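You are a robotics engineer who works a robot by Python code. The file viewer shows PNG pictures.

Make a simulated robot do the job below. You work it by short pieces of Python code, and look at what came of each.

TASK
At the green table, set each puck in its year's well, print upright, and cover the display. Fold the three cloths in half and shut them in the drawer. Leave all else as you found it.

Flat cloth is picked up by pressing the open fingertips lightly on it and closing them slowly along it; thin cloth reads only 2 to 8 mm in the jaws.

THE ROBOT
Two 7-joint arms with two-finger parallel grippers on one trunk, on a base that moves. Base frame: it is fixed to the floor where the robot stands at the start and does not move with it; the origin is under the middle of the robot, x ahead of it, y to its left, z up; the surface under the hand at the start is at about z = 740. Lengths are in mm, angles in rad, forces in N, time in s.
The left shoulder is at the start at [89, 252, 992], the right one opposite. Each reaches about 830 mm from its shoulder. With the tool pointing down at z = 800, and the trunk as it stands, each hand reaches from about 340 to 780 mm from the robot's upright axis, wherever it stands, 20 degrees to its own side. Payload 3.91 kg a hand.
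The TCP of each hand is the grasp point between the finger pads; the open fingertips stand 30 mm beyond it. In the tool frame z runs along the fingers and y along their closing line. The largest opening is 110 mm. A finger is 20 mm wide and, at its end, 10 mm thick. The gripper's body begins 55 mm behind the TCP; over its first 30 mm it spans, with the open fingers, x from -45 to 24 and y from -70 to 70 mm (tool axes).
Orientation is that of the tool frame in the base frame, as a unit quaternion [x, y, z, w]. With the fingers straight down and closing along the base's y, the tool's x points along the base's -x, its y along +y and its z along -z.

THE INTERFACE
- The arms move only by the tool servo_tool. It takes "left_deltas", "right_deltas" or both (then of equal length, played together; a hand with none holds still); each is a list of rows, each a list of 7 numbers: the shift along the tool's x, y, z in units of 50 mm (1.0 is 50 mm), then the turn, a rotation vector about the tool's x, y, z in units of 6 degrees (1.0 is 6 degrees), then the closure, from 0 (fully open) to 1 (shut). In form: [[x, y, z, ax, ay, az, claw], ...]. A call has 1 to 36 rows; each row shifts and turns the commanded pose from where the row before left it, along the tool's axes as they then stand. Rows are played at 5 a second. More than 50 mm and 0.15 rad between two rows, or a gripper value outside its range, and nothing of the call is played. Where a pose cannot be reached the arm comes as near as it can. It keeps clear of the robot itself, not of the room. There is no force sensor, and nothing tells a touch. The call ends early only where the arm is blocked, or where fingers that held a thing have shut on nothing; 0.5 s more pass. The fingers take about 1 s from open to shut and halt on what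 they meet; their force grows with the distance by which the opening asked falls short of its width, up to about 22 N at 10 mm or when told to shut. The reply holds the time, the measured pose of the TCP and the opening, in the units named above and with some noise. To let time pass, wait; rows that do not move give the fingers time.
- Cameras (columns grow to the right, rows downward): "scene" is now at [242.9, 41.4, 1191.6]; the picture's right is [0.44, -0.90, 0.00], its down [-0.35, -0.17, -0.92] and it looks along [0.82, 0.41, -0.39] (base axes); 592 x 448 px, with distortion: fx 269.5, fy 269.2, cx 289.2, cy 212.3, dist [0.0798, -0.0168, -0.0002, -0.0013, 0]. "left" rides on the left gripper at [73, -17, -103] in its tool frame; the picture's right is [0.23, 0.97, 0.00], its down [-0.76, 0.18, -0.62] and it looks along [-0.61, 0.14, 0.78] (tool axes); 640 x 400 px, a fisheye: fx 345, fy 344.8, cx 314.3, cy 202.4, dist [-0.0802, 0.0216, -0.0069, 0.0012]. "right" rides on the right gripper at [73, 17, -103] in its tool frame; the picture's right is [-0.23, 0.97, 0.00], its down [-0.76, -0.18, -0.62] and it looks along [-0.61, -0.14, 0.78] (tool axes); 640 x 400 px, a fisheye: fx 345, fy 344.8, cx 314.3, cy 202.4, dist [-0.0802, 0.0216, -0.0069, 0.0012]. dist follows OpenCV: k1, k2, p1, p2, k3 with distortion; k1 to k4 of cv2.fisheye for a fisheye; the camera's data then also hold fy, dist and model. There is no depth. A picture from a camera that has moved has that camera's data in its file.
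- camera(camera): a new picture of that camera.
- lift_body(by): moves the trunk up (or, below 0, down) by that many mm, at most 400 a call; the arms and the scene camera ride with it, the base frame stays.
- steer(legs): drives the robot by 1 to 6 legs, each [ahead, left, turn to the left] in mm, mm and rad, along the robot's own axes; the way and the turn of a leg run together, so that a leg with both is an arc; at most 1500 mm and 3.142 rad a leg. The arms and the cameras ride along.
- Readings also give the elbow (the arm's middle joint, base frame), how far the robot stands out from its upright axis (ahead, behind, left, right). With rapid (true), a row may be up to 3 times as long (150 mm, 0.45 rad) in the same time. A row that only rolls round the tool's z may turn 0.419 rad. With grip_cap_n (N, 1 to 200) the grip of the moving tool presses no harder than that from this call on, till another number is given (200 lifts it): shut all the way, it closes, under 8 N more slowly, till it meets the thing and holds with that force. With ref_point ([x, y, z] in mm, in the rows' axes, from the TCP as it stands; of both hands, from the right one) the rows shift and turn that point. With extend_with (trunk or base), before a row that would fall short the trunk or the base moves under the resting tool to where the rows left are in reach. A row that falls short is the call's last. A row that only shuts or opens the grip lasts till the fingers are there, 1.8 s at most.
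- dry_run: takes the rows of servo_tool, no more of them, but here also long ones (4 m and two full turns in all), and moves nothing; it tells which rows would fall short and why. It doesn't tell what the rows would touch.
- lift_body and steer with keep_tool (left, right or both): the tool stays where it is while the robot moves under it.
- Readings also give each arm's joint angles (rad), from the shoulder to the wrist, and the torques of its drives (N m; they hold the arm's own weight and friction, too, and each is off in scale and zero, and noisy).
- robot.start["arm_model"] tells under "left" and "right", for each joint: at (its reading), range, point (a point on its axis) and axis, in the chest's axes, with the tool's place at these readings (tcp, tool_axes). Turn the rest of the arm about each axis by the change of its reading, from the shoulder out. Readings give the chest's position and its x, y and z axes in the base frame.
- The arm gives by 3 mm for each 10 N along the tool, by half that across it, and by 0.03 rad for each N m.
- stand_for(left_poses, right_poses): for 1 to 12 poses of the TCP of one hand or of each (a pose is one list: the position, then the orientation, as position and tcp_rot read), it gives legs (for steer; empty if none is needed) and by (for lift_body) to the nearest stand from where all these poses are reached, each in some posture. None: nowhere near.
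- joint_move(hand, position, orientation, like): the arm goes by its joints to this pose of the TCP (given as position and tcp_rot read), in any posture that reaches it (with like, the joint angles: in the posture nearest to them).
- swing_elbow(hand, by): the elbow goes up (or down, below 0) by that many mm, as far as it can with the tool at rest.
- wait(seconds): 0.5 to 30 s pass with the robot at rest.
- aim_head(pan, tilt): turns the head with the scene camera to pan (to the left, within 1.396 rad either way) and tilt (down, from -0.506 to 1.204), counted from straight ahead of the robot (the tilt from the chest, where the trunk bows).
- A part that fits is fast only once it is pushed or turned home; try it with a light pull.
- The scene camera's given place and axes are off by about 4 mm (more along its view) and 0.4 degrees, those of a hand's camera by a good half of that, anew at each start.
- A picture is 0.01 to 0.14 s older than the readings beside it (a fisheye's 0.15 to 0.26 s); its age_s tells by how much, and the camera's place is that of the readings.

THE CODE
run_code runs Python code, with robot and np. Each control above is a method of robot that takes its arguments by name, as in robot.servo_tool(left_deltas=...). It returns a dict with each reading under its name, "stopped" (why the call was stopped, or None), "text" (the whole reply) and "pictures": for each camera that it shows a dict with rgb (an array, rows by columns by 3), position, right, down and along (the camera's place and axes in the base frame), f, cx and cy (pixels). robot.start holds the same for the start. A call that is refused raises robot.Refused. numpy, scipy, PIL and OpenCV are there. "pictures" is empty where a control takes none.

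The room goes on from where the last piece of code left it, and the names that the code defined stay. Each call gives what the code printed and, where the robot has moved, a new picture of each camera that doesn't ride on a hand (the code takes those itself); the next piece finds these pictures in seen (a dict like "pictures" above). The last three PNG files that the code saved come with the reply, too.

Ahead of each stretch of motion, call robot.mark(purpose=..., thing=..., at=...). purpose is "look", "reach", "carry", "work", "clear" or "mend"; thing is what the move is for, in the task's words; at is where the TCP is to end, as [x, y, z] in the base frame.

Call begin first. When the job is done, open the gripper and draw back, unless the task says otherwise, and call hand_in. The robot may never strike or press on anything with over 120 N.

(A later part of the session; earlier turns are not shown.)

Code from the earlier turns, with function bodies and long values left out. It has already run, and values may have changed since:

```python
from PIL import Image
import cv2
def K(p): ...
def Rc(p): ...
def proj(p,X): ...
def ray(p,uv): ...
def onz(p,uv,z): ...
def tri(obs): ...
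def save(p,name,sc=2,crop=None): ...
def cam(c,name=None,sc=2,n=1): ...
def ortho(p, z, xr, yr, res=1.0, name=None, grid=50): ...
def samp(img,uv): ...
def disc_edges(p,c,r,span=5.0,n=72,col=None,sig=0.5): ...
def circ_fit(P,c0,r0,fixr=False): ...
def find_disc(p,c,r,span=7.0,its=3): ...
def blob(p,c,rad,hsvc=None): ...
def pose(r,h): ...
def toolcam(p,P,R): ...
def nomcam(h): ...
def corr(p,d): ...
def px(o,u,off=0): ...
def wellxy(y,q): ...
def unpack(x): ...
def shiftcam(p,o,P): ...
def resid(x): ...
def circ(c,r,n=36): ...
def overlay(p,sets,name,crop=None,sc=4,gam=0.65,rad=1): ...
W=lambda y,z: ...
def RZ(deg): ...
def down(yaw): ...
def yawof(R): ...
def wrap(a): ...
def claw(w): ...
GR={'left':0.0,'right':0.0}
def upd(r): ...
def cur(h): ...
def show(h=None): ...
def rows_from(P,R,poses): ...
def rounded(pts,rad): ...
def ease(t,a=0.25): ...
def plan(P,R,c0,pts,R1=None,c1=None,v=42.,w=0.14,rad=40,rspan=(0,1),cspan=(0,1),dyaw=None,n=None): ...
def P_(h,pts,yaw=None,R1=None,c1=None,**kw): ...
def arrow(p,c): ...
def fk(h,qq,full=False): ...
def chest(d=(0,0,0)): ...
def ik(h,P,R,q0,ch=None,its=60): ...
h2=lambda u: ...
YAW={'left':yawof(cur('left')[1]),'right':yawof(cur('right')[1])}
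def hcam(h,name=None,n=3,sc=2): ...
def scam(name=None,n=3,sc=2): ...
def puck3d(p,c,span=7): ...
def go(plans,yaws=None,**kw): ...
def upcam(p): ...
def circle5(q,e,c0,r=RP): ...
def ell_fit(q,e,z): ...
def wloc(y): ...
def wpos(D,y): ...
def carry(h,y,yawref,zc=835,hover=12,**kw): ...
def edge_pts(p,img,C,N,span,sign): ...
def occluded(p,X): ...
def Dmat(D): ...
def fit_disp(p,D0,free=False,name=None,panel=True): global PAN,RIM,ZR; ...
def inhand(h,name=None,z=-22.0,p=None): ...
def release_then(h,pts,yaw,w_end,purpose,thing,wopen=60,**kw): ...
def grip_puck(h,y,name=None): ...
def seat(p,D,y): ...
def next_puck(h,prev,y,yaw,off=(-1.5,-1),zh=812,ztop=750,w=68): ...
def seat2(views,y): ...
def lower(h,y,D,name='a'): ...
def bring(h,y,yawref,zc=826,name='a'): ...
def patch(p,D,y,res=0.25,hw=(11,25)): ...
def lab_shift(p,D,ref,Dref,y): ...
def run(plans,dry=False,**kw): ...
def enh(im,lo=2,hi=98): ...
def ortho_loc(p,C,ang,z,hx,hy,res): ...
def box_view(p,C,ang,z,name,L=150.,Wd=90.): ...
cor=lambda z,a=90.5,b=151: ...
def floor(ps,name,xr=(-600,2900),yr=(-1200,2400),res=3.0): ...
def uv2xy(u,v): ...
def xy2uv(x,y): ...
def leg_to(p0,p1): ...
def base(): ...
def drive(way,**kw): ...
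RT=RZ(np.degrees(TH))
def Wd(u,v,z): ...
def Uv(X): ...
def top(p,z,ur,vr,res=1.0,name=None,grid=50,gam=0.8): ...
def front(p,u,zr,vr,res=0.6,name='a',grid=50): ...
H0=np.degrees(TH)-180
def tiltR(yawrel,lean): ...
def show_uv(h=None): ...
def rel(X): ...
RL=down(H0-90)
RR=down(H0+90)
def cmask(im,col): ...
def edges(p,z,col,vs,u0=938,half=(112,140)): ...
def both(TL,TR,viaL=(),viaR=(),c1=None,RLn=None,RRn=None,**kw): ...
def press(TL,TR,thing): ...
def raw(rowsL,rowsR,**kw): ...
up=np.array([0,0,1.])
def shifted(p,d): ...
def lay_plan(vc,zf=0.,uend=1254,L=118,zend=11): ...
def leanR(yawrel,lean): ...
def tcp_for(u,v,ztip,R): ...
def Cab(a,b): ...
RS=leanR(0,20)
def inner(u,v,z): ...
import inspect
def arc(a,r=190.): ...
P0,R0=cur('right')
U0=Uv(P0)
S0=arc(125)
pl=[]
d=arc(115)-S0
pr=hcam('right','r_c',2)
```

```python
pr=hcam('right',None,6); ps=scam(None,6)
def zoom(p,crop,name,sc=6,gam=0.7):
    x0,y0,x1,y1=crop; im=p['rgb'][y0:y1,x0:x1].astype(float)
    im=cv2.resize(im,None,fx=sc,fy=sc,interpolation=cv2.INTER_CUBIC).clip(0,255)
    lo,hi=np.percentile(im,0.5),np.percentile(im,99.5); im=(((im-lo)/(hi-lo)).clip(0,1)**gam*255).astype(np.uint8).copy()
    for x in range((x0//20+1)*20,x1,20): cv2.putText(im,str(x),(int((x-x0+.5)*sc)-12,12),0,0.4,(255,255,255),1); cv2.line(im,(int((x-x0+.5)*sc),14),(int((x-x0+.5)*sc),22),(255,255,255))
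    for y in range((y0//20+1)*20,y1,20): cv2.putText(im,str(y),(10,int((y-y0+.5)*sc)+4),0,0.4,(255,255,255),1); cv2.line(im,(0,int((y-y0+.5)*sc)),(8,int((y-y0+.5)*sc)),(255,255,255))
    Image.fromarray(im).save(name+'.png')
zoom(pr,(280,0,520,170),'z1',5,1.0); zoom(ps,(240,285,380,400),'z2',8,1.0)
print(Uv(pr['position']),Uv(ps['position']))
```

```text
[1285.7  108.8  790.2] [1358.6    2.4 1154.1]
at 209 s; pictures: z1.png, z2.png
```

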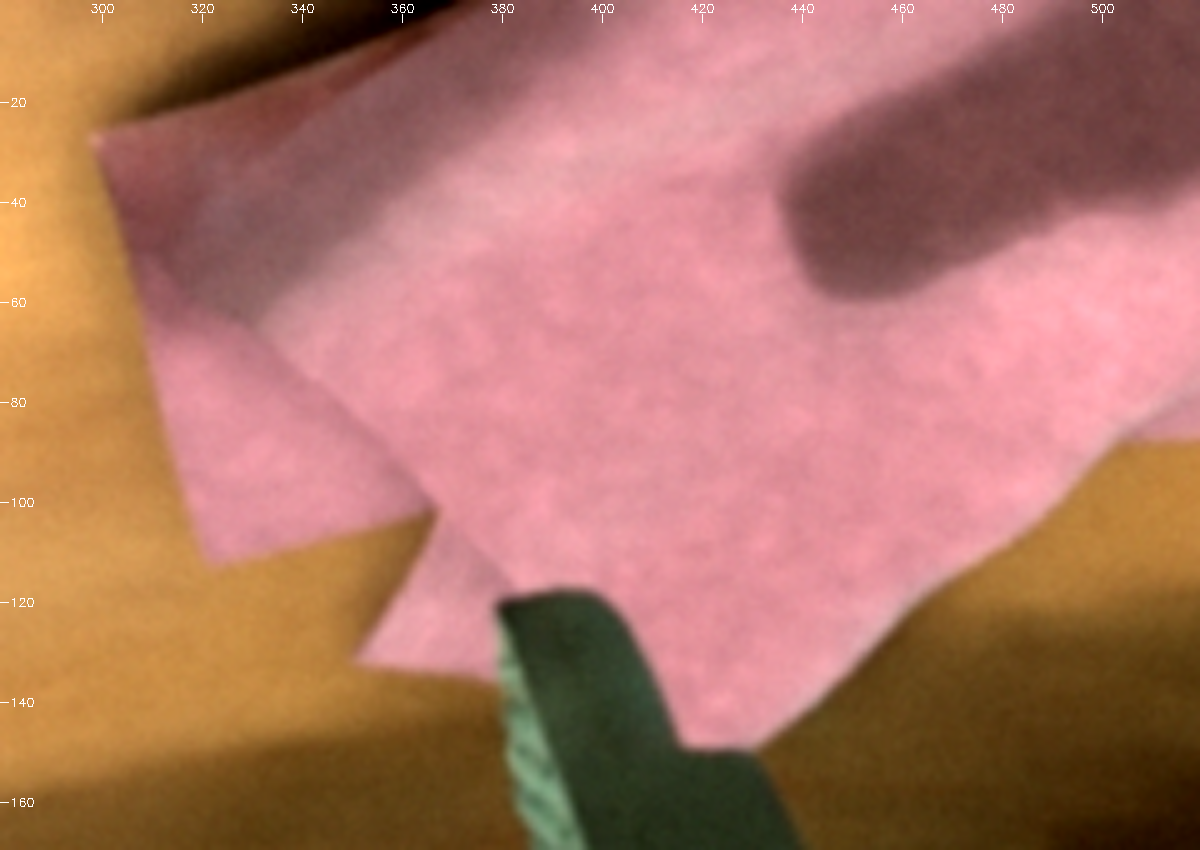

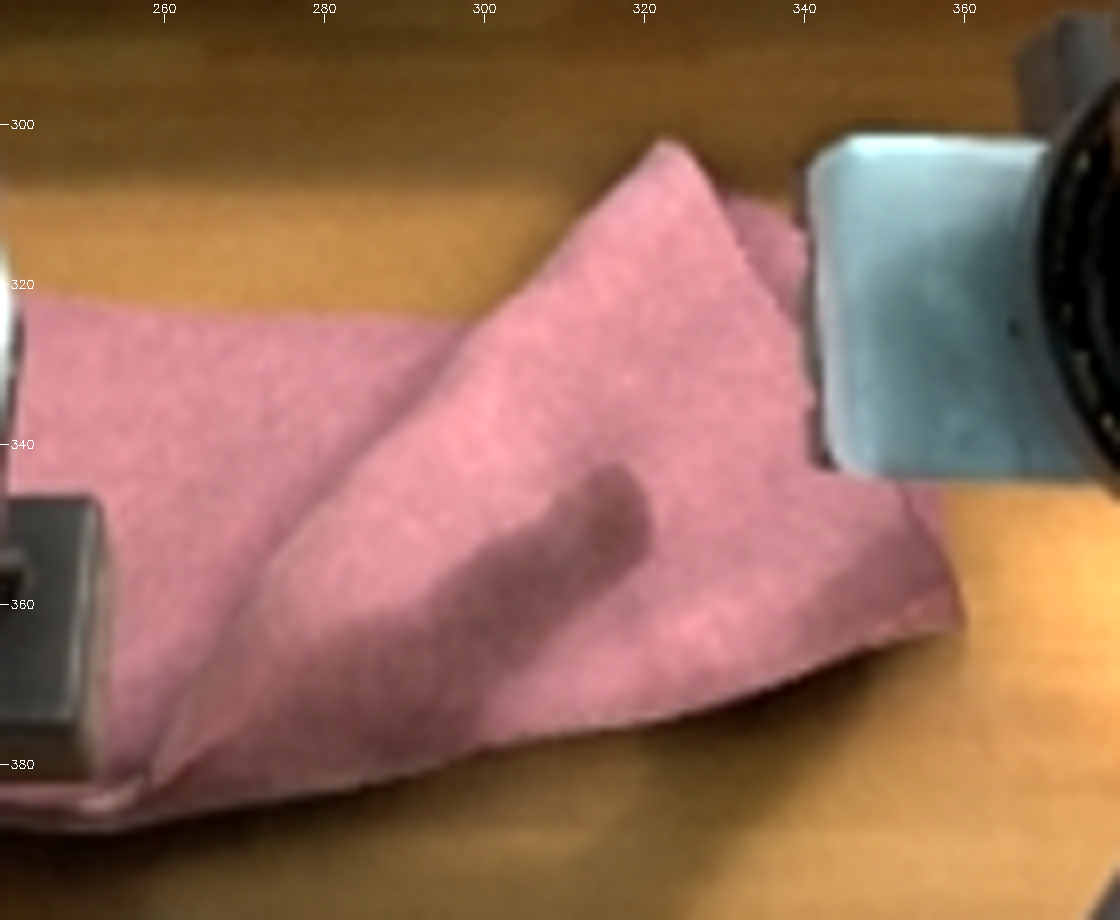

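```python
def T2(a,b):
    X=tri([(ps,a),(pr,b)]); 
    return X
for nm,a,b in (('apex',(322.8,302),(422,156)),('fold',(359.7,362.5),(298.5,27)),('crest',(352.5,347),(322,60))):
    X=T2(a,b); print(nm,X if not isinstance(X,tuple) else (Uv(X[0]),X[1:]))
for nm,b in (('T',(350.5,131.5)),('C',(321.5,112.5)),('Tr',(379,136)),('edge1',(367,101)),('edge2',(382,116))):
    print(nm,[Uv(onz(pr,b,z)).tolist() for z in (648,655,662,670)])
for nm,a in (('Tedge1',(330,308)),('Tedge2',(340,313.5)),('apex',(322.8,302)),('e',(340,327)),('lowedge',(296,324.5)),('lowedge',(243,322))):
    print(nm,[Uv(onz(ps,a,z)).tolist() for z in (648,655,662,670)])
```

```text
apex (array([1119.6,   66.6,  664.7]), (array([1.7, 1.7]),))
fold (array([1219.3,  118.4,  661.8]), (array([2., 2.]),))
crest (array([1193.5,  112.8,  652.9]), (array([2.2, 2.2]),))
T [[[1133.0311362379614, 108.72962916792939, 648.0]], [[1140.549960217703, 108.73076386357177, 655.0]], [[1148.0687841974445, 108.7318985592141, 662.0]], [[1156.661725888578, 108.73319535423391, 670.0]]]
C [[[1153.22497999928, 122.53717270136377, 648.0]], [[1159.7495846826966, 121.85850981225487, 655.0]], [[1166.2741893661132, 121.17984692314593, 662.0]], [[1173.7308804328752, 120.40423219273573, 670.0]]]
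Tr [[[1124.321243491528, 91.72703657479033, 648.0]], [[1132.2688884297647, 92.56527320325208, 655.0]], [[1140.2165333680011, 93.40350983171378, 662.0]], [[1149.2995561545574, 94.3614945499558, 670.0]]]
edge1 [[[1155.4664656012258, 96.19348309285337, 648.0]], [[1161.8807134717329, 96.81181966827181, 655.0]], [[1168.29496134224, 97.43015624369023, 662.0]], [[1175.6255303371054, 98.13682661559703, 670.0]]]
edge2 [[[1141.5090555068819, 88.6202308991212, 648.0]], [[1148.6104794596909, 89.61142732014108, 655.0]], [[1155.7119034124999, 90.60262374116093, 662.0]], [[1163.8278165014246, 91.7354196508979, 670.0]]]
Tedge1 [[[1124.2759935830989, 80.06448441899511, 648.0]], [[1127.5160406079597, 78.99082343769147, 655.0]], [[1130.75608763282, 77.91716245638784, 662.0]], [[1134.458998518375, 76.69012133489797, 670.0]]]
Tedge2 [[[1134.683923643384, 97.91507361308632, 648.0]], [[1137.7800290090738, 96.59453900649017, 655.0]], [[1140.8761343747635, 95.27400439989404, 662.0]], [[1144.4145405069805, 93.76482199235558, 670.0]]]
apex [[[1112.4024034242693, 67.19977098131956, 648.0]], [[1115.8066621855535, 66.30402897009446, 655.0]], [[1119.2109209468379, 65.40828695886941, 662.0]], [[1123.1015023883056, 64.38458180318362, 670.0]]]
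e [[[1159.5574206398205, 94.61784883627232, 648.0]], [[1162.3095255744636, 93.34291484404275, 655.0]], [[1165.061630509106, 92.0679808518132, 662.0]], [[1168.2068932915547, 90.61091343212229, 670.0]]]
lowedge [[[1156.04489164175, 14.052953250582378, 648.0]], [[1158.8455748478586, 13.892231659315797, 655.0]], [[1161.6462580539674, 13.731510068049216, 662.0]], [[1164.8470388609485, 13.547828249458837, 670.0]]]
lowedge [[[1151.6762186879598, -84.27279897778266, 648.0]], [[1154.5373206353265, -83.07367554386289, 655.0]], [[1157.398422582693, -81.87455210994312, 662.0]], [[1160.6682533796836, -80.50412532832057, 670.0]]]
at 209 s; pictures: none, as the robot has not moved
```

```python
RP=leanR(-30,20); print('x',RP[:,0]@RT,'y',RP[:,1]@RT,'z',RP[:,2]@RT)
TP=tcp_for(1138.5,44.2,648,RP); print(Uv(TP))
hov=TP+30*up
pl={'right':P_('right',[hov+12*up+Wd(10,25,0),hov],R1=RP,c1=claw(42),v=22,rad=20)}
r=run(pl,dry=True); print(r['text'][:300])
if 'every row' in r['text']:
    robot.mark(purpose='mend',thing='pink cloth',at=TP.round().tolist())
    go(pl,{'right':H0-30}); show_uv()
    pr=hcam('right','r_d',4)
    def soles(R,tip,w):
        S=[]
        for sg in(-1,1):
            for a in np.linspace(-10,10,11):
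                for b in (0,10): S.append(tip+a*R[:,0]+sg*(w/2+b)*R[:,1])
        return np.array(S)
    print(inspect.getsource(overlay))
```

```text
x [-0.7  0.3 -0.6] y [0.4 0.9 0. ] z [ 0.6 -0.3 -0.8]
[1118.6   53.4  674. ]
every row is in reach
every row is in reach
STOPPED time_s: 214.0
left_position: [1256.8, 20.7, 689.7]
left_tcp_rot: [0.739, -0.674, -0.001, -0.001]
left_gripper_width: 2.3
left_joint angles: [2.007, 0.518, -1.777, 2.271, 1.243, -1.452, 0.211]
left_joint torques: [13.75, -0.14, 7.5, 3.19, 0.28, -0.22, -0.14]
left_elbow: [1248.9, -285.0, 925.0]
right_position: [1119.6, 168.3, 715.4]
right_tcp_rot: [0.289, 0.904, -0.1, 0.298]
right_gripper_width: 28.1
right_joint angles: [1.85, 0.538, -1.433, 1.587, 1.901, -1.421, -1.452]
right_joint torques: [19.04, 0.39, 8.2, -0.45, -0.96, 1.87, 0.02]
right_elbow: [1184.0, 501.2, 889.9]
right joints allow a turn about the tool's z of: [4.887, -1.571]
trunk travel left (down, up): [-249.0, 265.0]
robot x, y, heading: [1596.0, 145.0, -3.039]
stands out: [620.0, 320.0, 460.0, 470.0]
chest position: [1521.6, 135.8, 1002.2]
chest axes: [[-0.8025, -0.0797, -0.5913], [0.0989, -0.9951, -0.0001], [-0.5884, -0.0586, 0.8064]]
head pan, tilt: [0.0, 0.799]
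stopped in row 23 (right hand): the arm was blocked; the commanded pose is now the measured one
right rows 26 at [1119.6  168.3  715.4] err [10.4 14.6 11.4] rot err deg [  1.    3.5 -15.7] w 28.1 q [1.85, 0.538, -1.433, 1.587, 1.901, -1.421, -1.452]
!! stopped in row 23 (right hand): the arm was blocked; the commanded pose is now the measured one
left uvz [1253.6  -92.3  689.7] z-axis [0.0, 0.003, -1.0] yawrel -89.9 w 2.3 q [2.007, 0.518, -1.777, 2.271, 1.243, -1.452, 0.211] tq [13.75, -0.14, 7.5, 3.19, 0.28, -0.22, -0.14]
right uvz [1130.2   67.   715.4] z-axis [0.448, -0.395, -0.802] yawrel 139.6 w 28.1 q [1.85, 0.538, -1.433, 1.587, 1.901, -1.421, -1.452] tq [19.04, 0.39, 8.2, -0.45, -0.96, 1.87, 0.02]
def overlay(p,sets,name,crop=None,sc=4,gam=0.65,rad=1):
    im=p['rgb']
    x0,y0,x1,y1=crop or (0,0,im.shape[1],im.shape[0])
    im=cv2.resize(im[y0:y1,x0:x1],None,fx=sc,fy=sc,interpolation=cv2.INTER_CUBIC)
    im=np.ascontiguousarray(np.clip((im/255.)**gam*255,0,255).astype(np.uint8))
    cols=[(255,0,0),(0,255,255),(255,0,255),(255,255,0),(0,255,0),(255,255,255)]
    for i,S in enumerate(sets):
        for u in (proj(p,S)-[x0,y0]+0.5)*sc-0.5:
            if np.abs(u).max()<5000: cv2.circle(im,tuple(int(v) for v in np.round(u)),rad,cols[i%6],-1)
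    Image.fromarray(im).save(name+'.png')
at 214 s; pictures: scene, r_d.png
```

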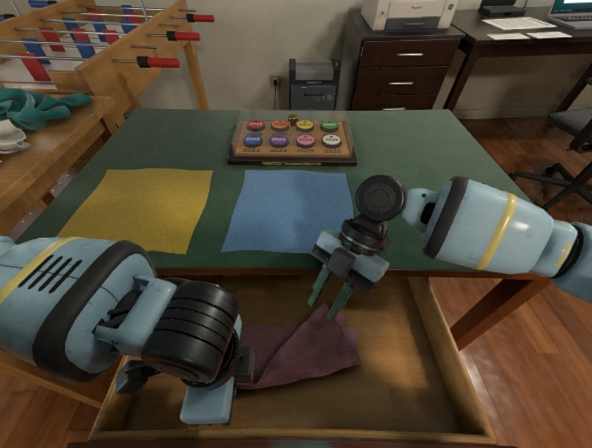

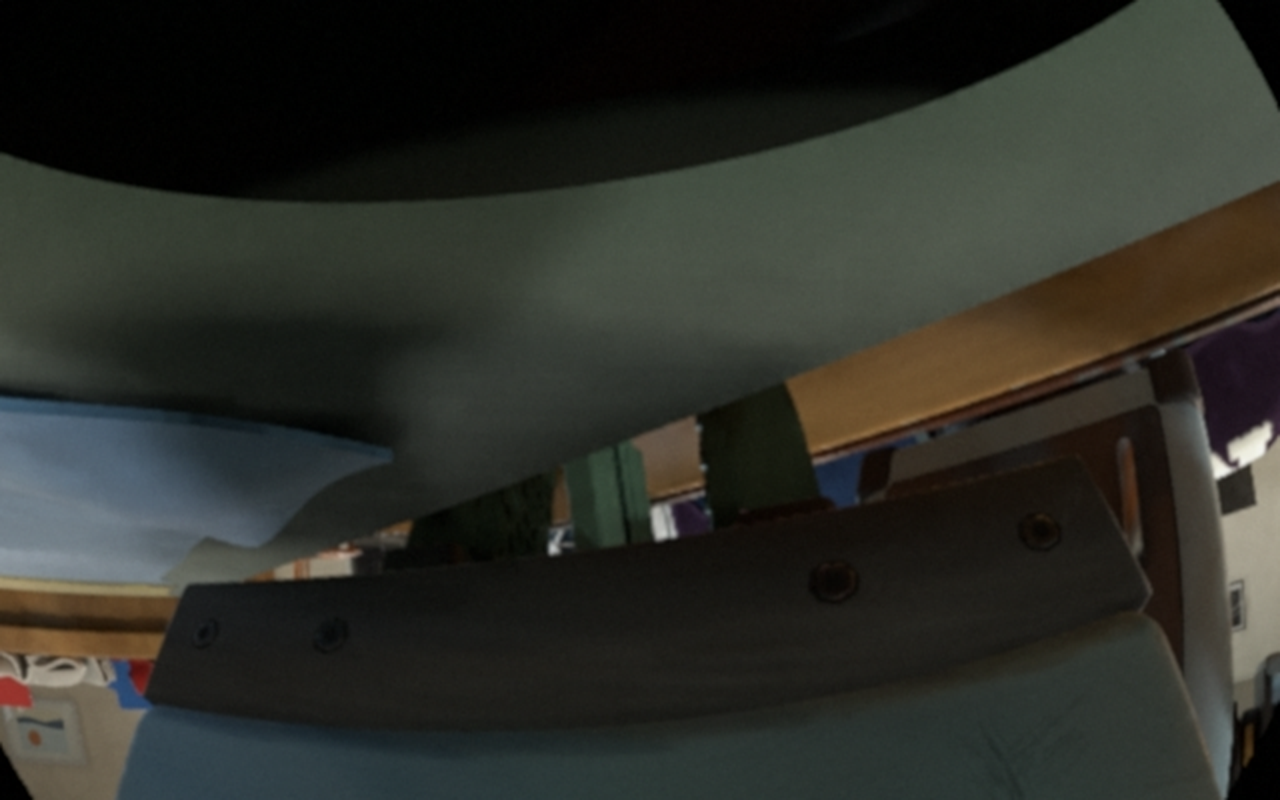

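```python
import types, builtins
G=globals(); used={}
def names(co):
    s=set(co.co_names)
    for c in co.co_consts:
        if isinstance(c,types.CodeType): s|=names(c)
    return s
for k,fn in list(G.items()):
    if isinstance(fn,types.FunctionType) and fn.__globals__ is G:
        for n_ in names(fn.__code__):
            if n_ in G and not isinstance(G[n_],(types.FunctionType,types.ModuleType,type)): used.setdefault(n_,[]).append(k)
for n_,ks in used.items(): print(n_,type(G[n_]).__name__,ks)
print(H0,YAW,GR,R0)
ps=scam('s_e',3)
```

```text
T ndarray ['proj', 'f', 'toolcam', 'corr', 'resid', 'rows_from', 'plan', 'fk', 'chest', 'ik', 'occluded', 'fit_disp', 'seat', 'seat2', 'patch', '_run', 'ortho_loc', 'cor', 'top', 'front', 'edges']
robot Robot ['cam', 'grip_puck', 'carry', 'lower', 'release_then', '_run', 'drive', 'press', 'raw']
PICS dict ['cam', 'nomcam', 'resid', 'hcam', 'scam']
x int ['circ_fit', 'circle5', 'ell_fit', 'fit_disp']
RT ndarray ['f', 'Wd', 'Uv', 'top', 'front', 'tiltR', 'edges']
s dict ['nomcam', 'resid', 'drive']
fobs dict ['resid']
FT ndarray ['resid']
sobs dict ['resid']
pn list ['resid']
good list ['resid']
tq dict ['resid']
OBS dict ['resid']
U dict ['W']
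R0 ndarray ['down', 'inhand', 'upcam']
LAST dict ['upd', 'cur', 'show', 'chest', 'inhand', 'occluded', '_run', 'base', 'drive', 'show_uv']
GR dict ['P_', 'lower', '_run', 'press', 'raw']
YAW dict ['P_', 'go', 'grip_puck', 'lower', 'drive']
AM dict ['fk', 'ik']
DC dict ['hcam', 'scam']
RP ndarray ['puck3d', 'inhand', 'seat2']
HELD dict ['inhand', 'carry', 'lower', 'bring']
MEAS dict ['grip_puck', 'next_puck']
DISP dict ['carry', 'lower', 'bring']
wl dict ['fit_disp']
ZR float ['fit_disp', 'patch']
FILLED set ['fit_disp', 'next_puck']
PAN list ['fit_disp']
RW float ['fit_disp']
RIM float ['fit_disp']
pk dict ['next_puck']
BIAS dict ['bring']
PC ndarray ['cor']
Ds ndarray ['cor']
Rm ndarray ['cor']
TH float ['uv2xy', 'xy2uv', 'drive']
HEAD list ['base', 'drive']
H0 float64 ['tiltR', 'show_uv', 'leanR']
b tuple ['rel']
RR ndarray ['both', 'press']
RL ndarray ['both', 'press']
WS int ['inner']
RS ndarray ['inner']
ps dict ['T2']
pr dict ['T2']
-174.8433798438226 {'left': np.float64(-264.894193510296), 'right': np.float64(-35.25471416326636)} {'left': 1.0, 'right': 0.6181818181818182} [[ 0.9  0.1 -0.3]
 [ 0.1 -1.  -0. ]
 [-0.3  0.  -0.9]]
at 214 s; pictures: s_e.png
```

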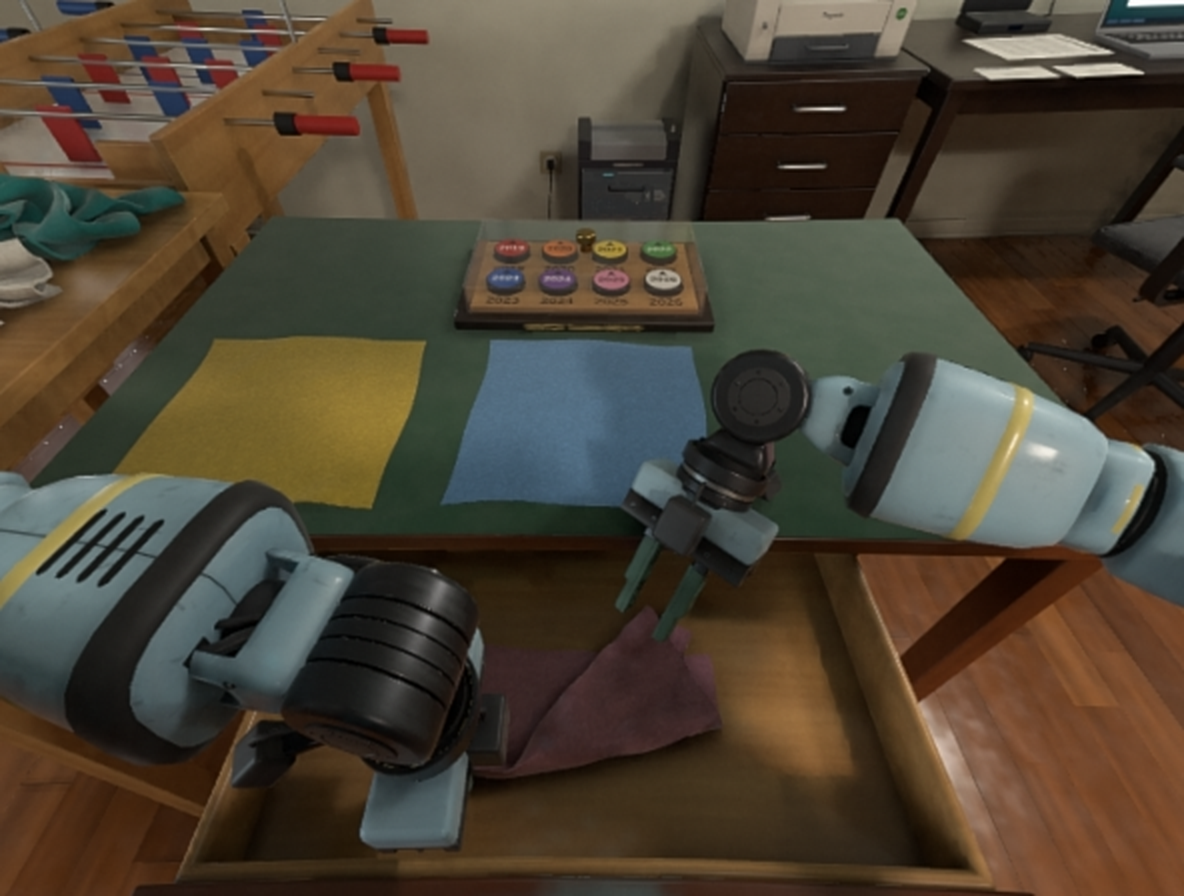

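```python
R0=np.diag([-1.,1,-1]); assert np.allclose(down(H0-90),RL) and np.allclose(down(H0+90),RR) and np.allclose(leanR(0,20),RS)
def down(yaw): return RZ(yaw)@np.diag([-1.,1,-1])
def hand_pts(h,w=110):
    B=[[x_,y_,z_] for x_ in np.linspace(-45,24,6) for y_ in np.linspace(-70,70,9) for z_ in(-55,-85)]
    cy=17 if h=='right' else -17
    Cm=[[73+a_,cy+b_,-103+c_] for a_ in(-16,0,22) for b_ in(-22,0,22) for c_ in(-25,0,14)]
    F=[[x_,sg*(w/2+t_),z_] for x_ in(-10,10) for sg in(-1,1) for z_,t_ in((34,0),(34,10),(15,14),(-10,20),(-35,22),(-55,22))]
    return np.array(B),np.array(Cm),np.array(F)
def boxd(X,lo,hi):
    d=np.maximum(np.array(lo)-X,X-np.array(hi)); return np.linalg.norm(np.maximum(d,0),axis=1)+np.minimum(d.max(1),0)
OBST={'table':((300,-505,716),(1092,514,738)),'front':((1302,-260,630),(1332,260,715)),'sideL':((1092,-252,630),(1302,-238,712)),'sideR':((1092,241,630),(1302,255,712)),'display':((560,-160,738),(795,170,835))}
def clear(h,poses,show_=True):
    out={}
    for i_,(P,R,c) in enumerate(poses):
        for nm_,S in zip(('body','cam','fing'),hand_pts(h,110*(1-c))):
            X=(P+S@R.T)@RT
            for ob,(lo,hi) in OBST.items():
                d_=boxd(X,lo,hi).min()
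                if d_<out.get((nm_,ob),(60,))[0]: out[(nm_,ob)]=(round(float(d_),1),i_)
    if show_: print(h,'clear',out)
    return out
def axes(R): print('x',np.round(R[:,0]@RT,2).tolist(),'y',np.round(R[:,1]@RT,2).tolist(),'z',np.round(R[:,2]@RT,2).tolist())
Pn,Rn=cur('right'); clear('right',[(Pn,Rn,claw(28))]); axes(Rn)
RPP=leanR(150,-14); axes(RPP)
TP=tcp_for(1138.5,44.2,647,RPP); print(Uv(TP)); hov=TP+30*up
clear('right',[(TP,RPP,claw(42))])
pl={'right':P_('right',[Pn+Wd(14,-4,24),hov+Wd(8,6,22),hov],R1=RPP,c1=claw(42),v=18,rad=14,rspan=(0.08,0.8))}
pl['right']=[(p_,R_,claw(42)) for p_,R_,c_ in pl['right']]
for q_ in pl['right']: print(Uv(q_[0]),clear('right',[q_],False))
r=run(pl,dry=True)
```

```text
right clear {('body', 'table'): (7.2, 0), ('cam', 'table'): (-8.2, 0), ('fing', 'table'): (-0.2, 0)}
x [-0.61, 0.52, -0.6] y [0.65, 0.76, -0.01] z [0.45, -0.4, -0.8]
x [-0.84, 0.49, 0.24] y [0.5, 0.87, -0.0] z [-0.21, 0.12, -0.97]
[1145.6   40.1  680. ]
right clear {('body', 'table'): (10.0, 0), ('cam', 'table'): (46.8, 0), ('fing', 'table'): (31.1, 0)}
[1130.8   66.8  716.4] {('body', 'table'): (8.2, 0), ('cam', 'table'): (-7.2, 0), ('fing', 'table'): (0.9, 0)}
[1132.6   66.3  719.6] {('body', 'table'): (11.5, 0), ('cam', 'table'): (-4.1, 0), ('fing', 'table'): (3.3, 0)}
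[1135.7   65.4  724.8] {('body', 'table'): (22.2, 0), ('cam', 'table'): (14.5, 0), ('fing', 'table'): (7.1, 0)}
[1139.5   64.1  730.9] {('body', 'table'): (34.9, 0), ('cam', 'table'): (37.4, 0), ('fing', 'table'): (12.1, 0)}
[1144.    61.1  735.7] {('body', 'table'): (45.6, 0), ('cam', 'table'): (58.2, 0), ('fing', 'table'): (18.9, 0)}
[1148.4   55.5  736. ] {('body', 'table'): (50.9, 0), ('fing', 'table'): (25.3, 0)}
[1150.9   49.7  732.4] {('body', 'table'): (51.1, 0), ('fing', 'table'): (29.1, 0)}
[1151.    45.4  726.6] {('body', 'table'): (48.2, 0), ('fing', 'table'): (30.6, 0)}
[1149.2   42.8  720. ] {('body', 'table'): (43.4, 0), ('fing', 'table'): (29.4, 0)}
[1147.2   41.3  714.4] {('body', 'table'): (37.5, 0), ('fing', 'table'): (28.4, 0)}
[1146.    40.4  711.1] {('body', 'table'): (33.9, 0), ('fing', 'table'): (27.2, 0)}
[1145.6   40.1  710. ] {('body', 'table'): (32.7, 0), ('fing', 'table'): (26.8, 0)}
every row is in reach
at 214 s; pictures: scene
```

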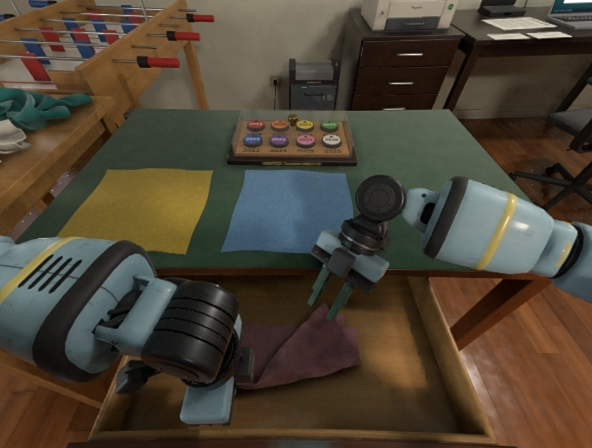

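```python
robot.mark(purpose='mend',thing='pink cloth',at=TP.round().tolist())
go(pl,{'right':H0+150}); show_uv()
pr=hcam('right',None,4); ps=scam('s_f',3)
overlay(pr,[soles(RPP,Wd(1138.5,44.2,647),42),soles(RPP,Wd(1138.5,44.2,662),42),np.array([Wd(1119.6,66.6,664.7),Wd(1146,109,660),Wd(1153,122.5,648),Wd(1219.3,118.4,661.8)])],'r_f',sc=2,rad=2)
top(pr,650,(1060,1310),(-120,180),0.4,'r_top',grid=20,gam=0.6);
```

```text
right rows 12 at [1135.8  143.9  708.8] err [-1.6  1.  -1.2] rot err deg [ 0.5 -1.4  0.8] w 41.7 q [2.08, 0.309, -1.74, 1.922, 1.21, -1.559, -0.977]
left uvz [1254.1  -90.9  690. ] z-axis [0.0, 0.003, -1.0] yawrel -90.1 w 2.3 q [2.007, 0.518, -1.777, 2.271, 1.243, -1.452, 0.211] tq [13.28, -0.53, 6.79, 2.96, 0.09, -0.18, -0.03]
right uvz [1144.1   41.2  708.8] z-axis [-0.186, 0.124, -0.975] yawrel 151.0 w 41.7 q [2.08, 0.309, -1.74, 1.922, 1.21, -1.559, -0.977] tq [17.58, 0.18, 7.93, 1.52, -0.33, -0.26, -0.07]
at 217 s; pictures: scene, s_f.png, r_f.png, r_top.png
```

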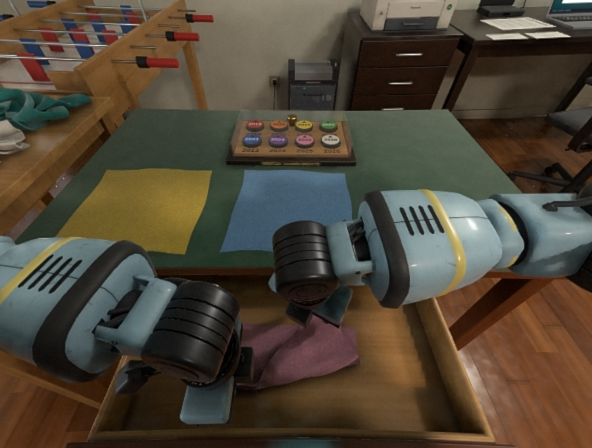

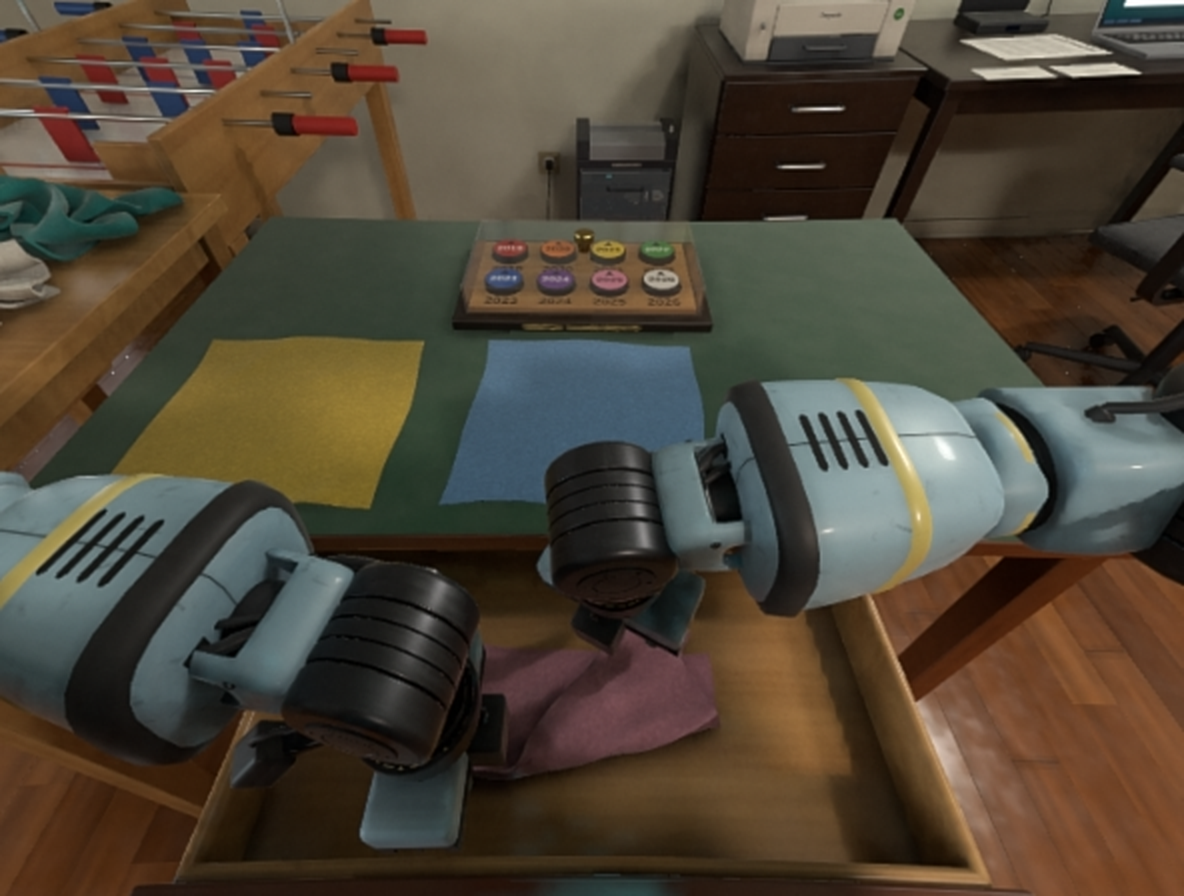

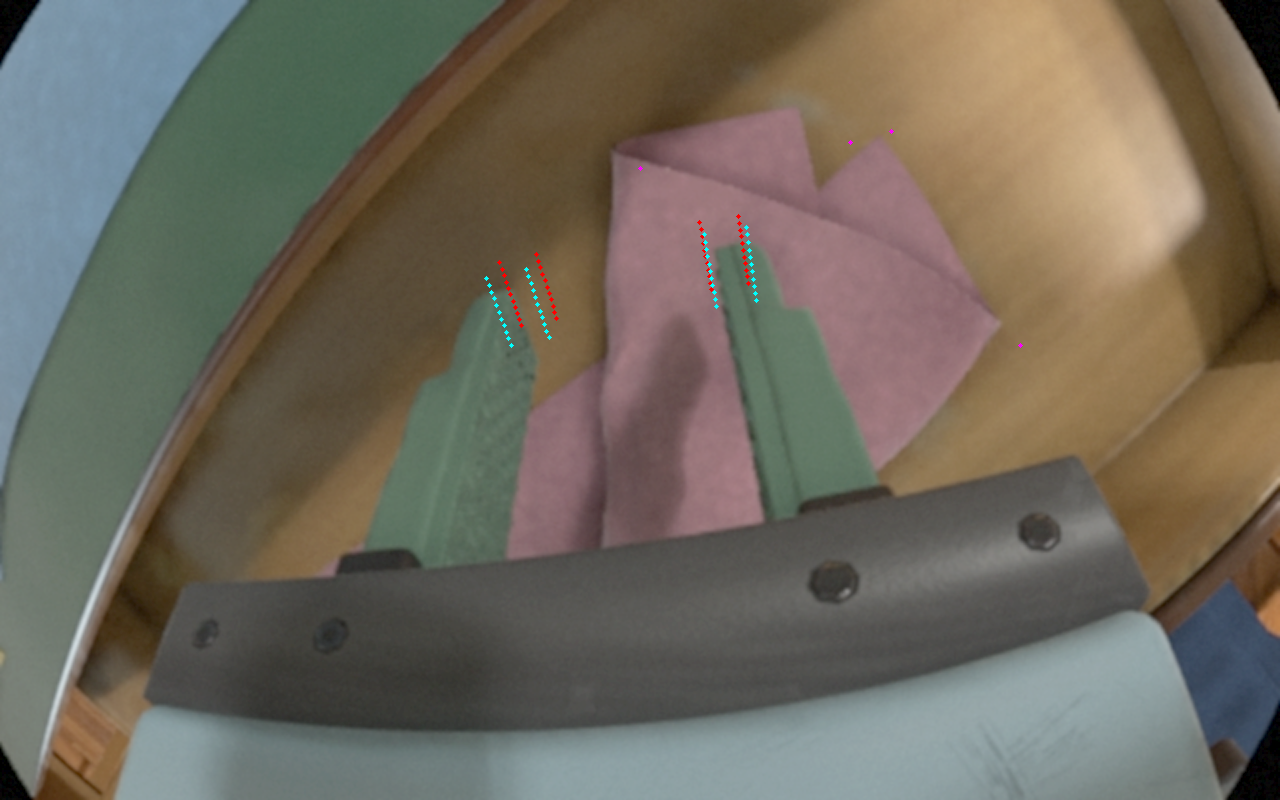

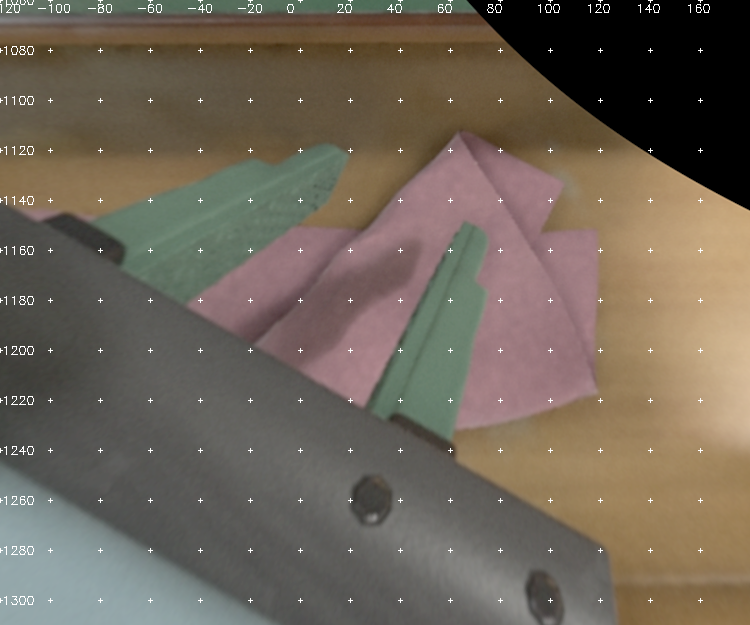

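```python
RPP=leanR(149,-16); axes(RPP)
TP=tcp_for(1132.5,46,647.5,RPP); print(Uv(TP))
seq=[(TP+dz_*up,RPP,claw(42)) for dz_ in (22,13,6,1,-2,-3,-3)]
cl=clear('right',seq[:4])
assert cl[('body','table')][0]>5
robot.mark(purpose='mend',thing='pink cloth',at=TP.round().tolist())
go({'right':seq},{'right':H0+149}); show_uv('right')
pr=hcam('right','r_g',3)
```

```text
x [-0.82, 0.5, 0.28] y [0.52, 0.86, 0.0] z [-0.24, 0.14, -0.96]
[1140.5   41.2  680.2]
right clear {('body', 'table'): (6.3, 3), ('fing', 'table'): (21.6, 0), ('cam', 'table'): (48.7, 3)}
right rows 7 at [1131.7  142.9  680.7] err [-0.5 -0.6  3.5] rot err deg [0.  0.2 0.1] w 42.1 q [2.049, 0.283, -1.808, 1.895, 1.11, -1.527, -0.909]
right uvz [1140.    40.6  680.7] z-axis [-0.239, 0.142, -0.961] yawrel 149.0 w 42.1 q [2.049, 0.283, -1.808, 1.895, 1.11, -1.527, -0.909] tq [14.12, -1.05, 5.18, 0.73, -0.11, 0.25, 0.0]
at 218 s; pictures: scene, r_g.png
```

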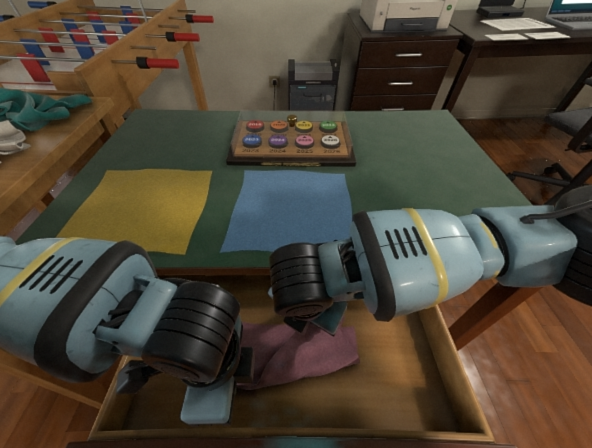

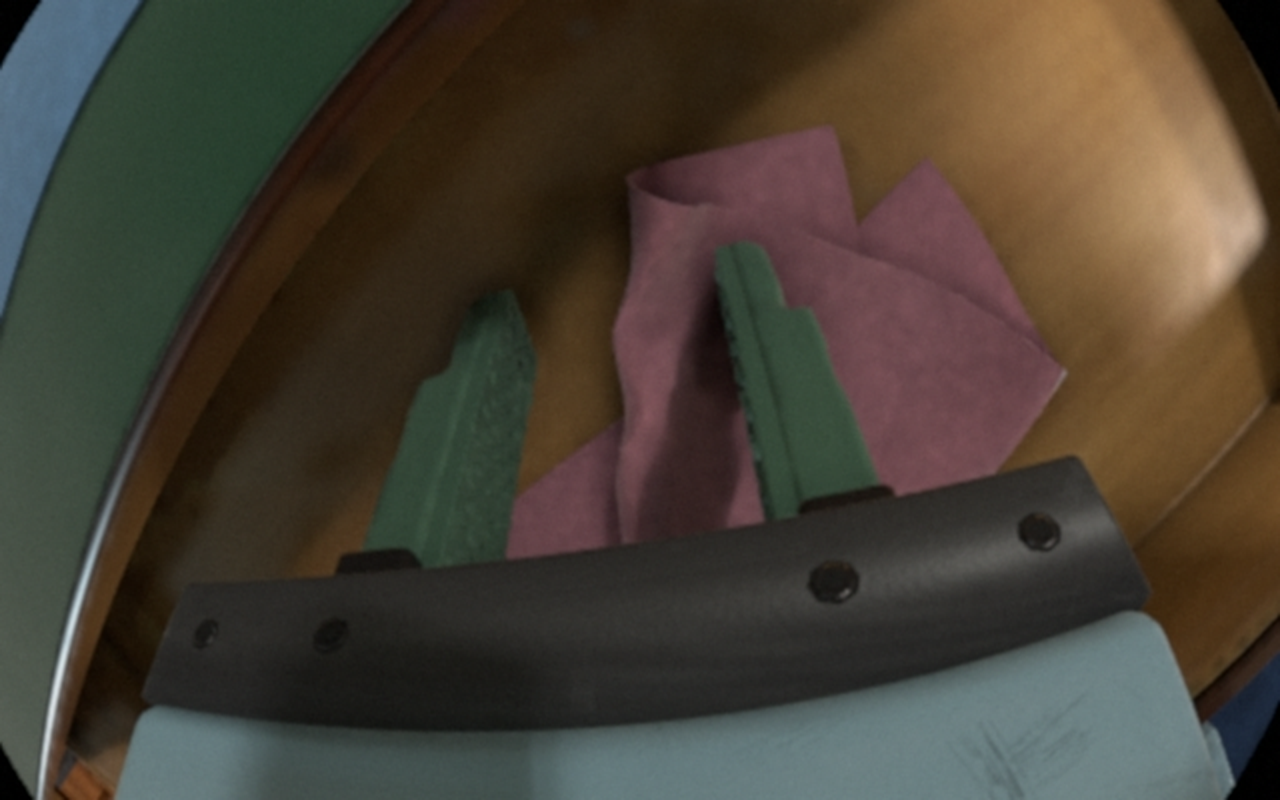

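```python
ws=[42,35,28,21,14,7,0]; rows=[]
for w0_,w1_ in zip(ws[:-1],ws[1:]):
    rows.append([0,0.4*(w0_-w1_)/50,0,0,0,0,claw(w1_)])
    if w1_<25: rows.append([0,0,0,0,0,0,claw(w1_)])
r=upd(robot.servo_tool(right_deltas=rows)); GR['right']=1.0; print(r['stopped']); show_uv('right')
pr=hcam('right','r_h',3)
```

```text
None
right uvz [1148.5   53.5  680.5] z-axis [-0.243, 0.142, -0.96] yawrel 148.8 w 2.3 q [2.049, 0.323, -1.813, 1.953, 1.094, -1.532, -0.887] tq [13.16, 0.93, 3.99, 1.56, 0.18, -0.39, 0.01]
at 220 s; pictures: scene, r_h.png
```

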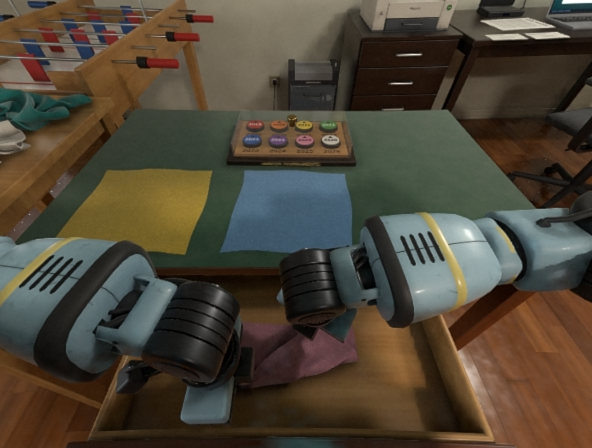

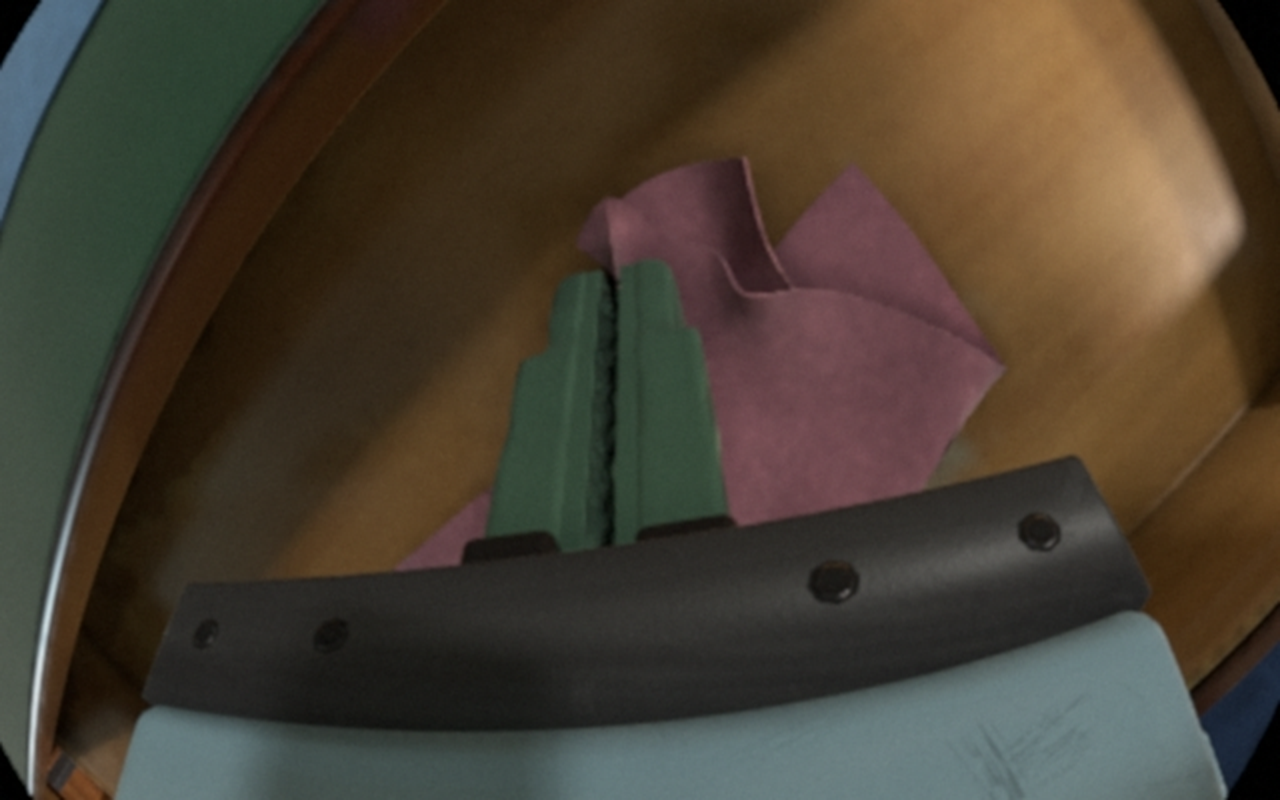

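```python
Pn,Rn=cur('right'); tip0=Uv(Pn+34*Rn[:,2]); print(tip0)
way=[((tip0[0],tip0[1],654),149,-16),((1142,57,664),149,-16),((1146,58,676),148,-15),((1156,63,686),145,-14),((1170,69,691),139,-12),((1184,75,691),132,-10),((1195,79,689),127,-9),((1200,81,687),124,-8)]
seq=[(tcp_for(*t_,leanR(y_,l_)),leanR(y_,l_),1.0) for t_,y_,l_ in way]
clear('right',seq); axes(seq[-1][1])
robot.mark(purpose='mend',thing='pink cloth',at=seq[-1][0].round().tolist())
go({'right':seq},{'right':H0+124}); show_uv()
pr=hcam('right','r_i',3); ps=scam('s_i',3)
```

```text
[1140.2   58.3  647.9]
right clear {('body', 'table'): (15.7, 0), ('cam', 'table'): (56.3, 0), ('fing', 'table'): (42.4, 1), ('body', 'front'): (55.2, 7)}
x [-0.55, 0.82, 0.14] y [0.83, 0.56, 0.0] z [-0.08, 0.12, -0.99]
right rows 8 at [1191.2  186.8  717.9] err [ 0.3  1.9 -2.8] rot err deg [-0.1 -0.3  0. ] w 2.3 q [2.039, 0.442, -1.684, 2.136, 1.29, -1.62, -0.445]
left uvz [1254.   -90.9  690.1] z-axis [0.0, 0.003, -1.0] yawrel -90.1 w 2.3 q [2.007, 0.518, -1.777, 2.271, 1.243, -1.452, 0.211] tq [13.69, -0.55, 7.2, 2.84, 0.06, -0.19, -0.11]
right uvz [1203.2   79.   717.9] z-axis [-0.073, 0.112, -0.991] yawrel 124.0 w 2.3 q [2.039, 0.442, -1.684, 2.136, 1.29, -1.62, -0.445] tq [15.61, 0.65, 7.14, 1.29, -0.25, -0.27, -0.08]
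at 222 s; pictures: scene, r_i.png, s_i.png
```

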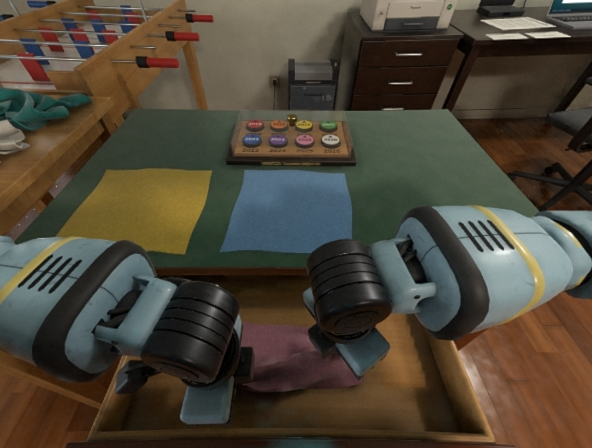

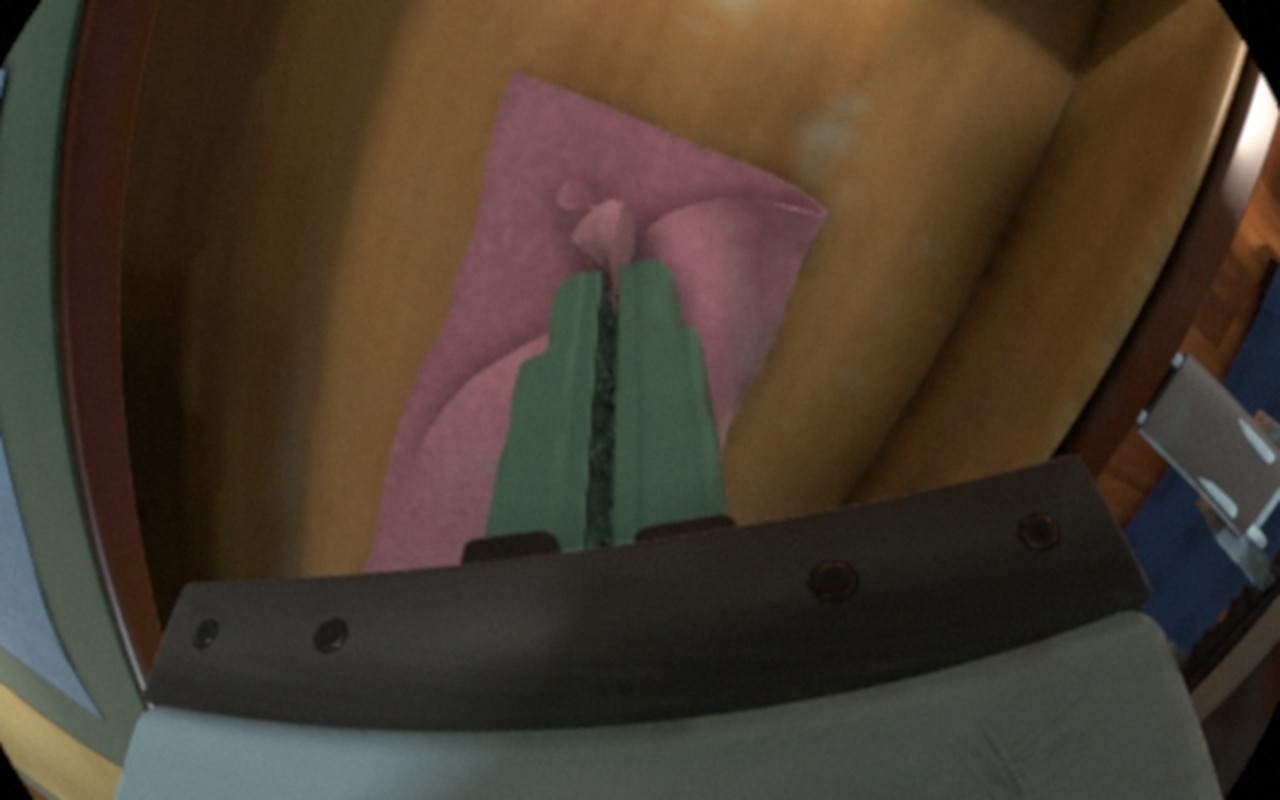

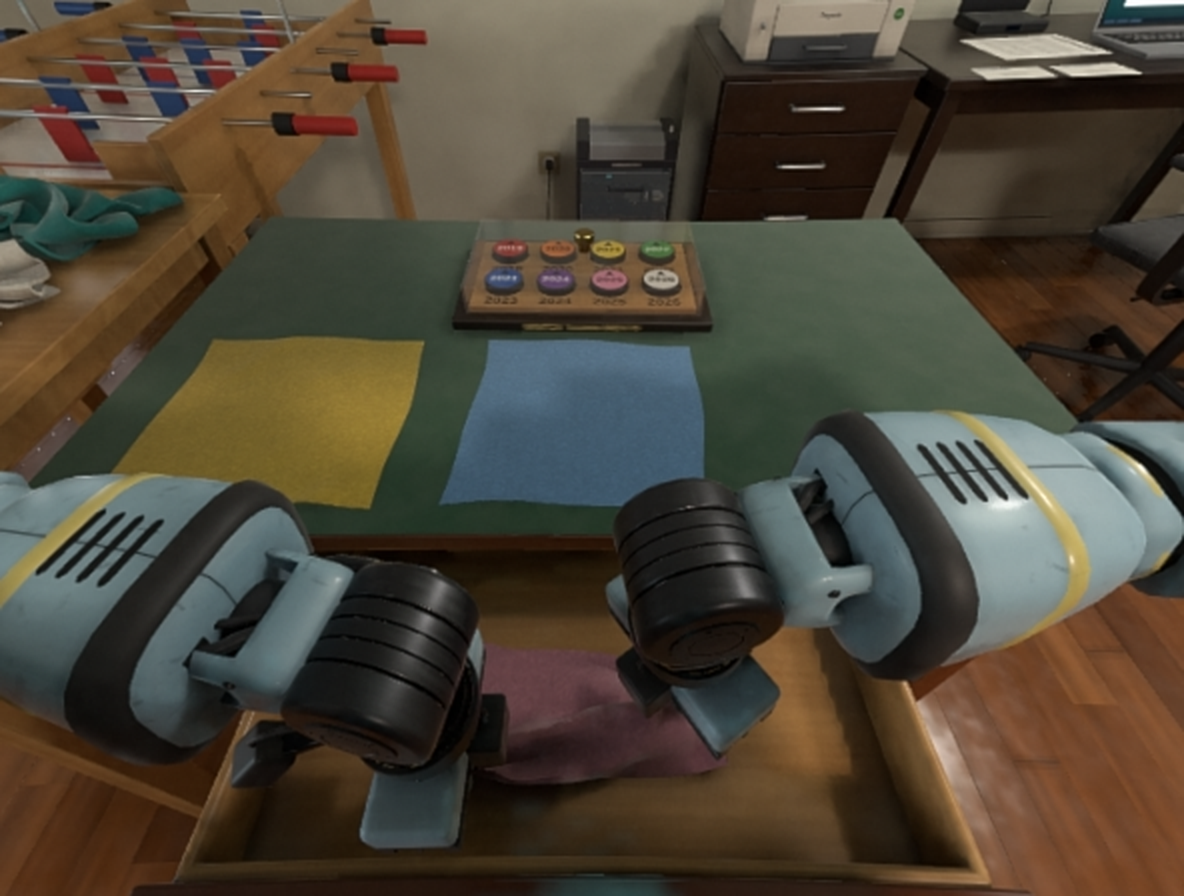

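```python
pr=hcam('right',None,8)
zoom(pr,(190,20,430,260),'z1',5,1.0)
top(pr,650,(1100,1310),(-60,180),0.3,'r_top',grid=20,gam=0.6);
zoom(ps,(235,300,380,410),'z2',8,1.0)
print(Uv(pr['position']))
```

```text
[1184.9  138.   823.3]
at 222 s; pictures: z1.png, r_top.png, z2.png
```

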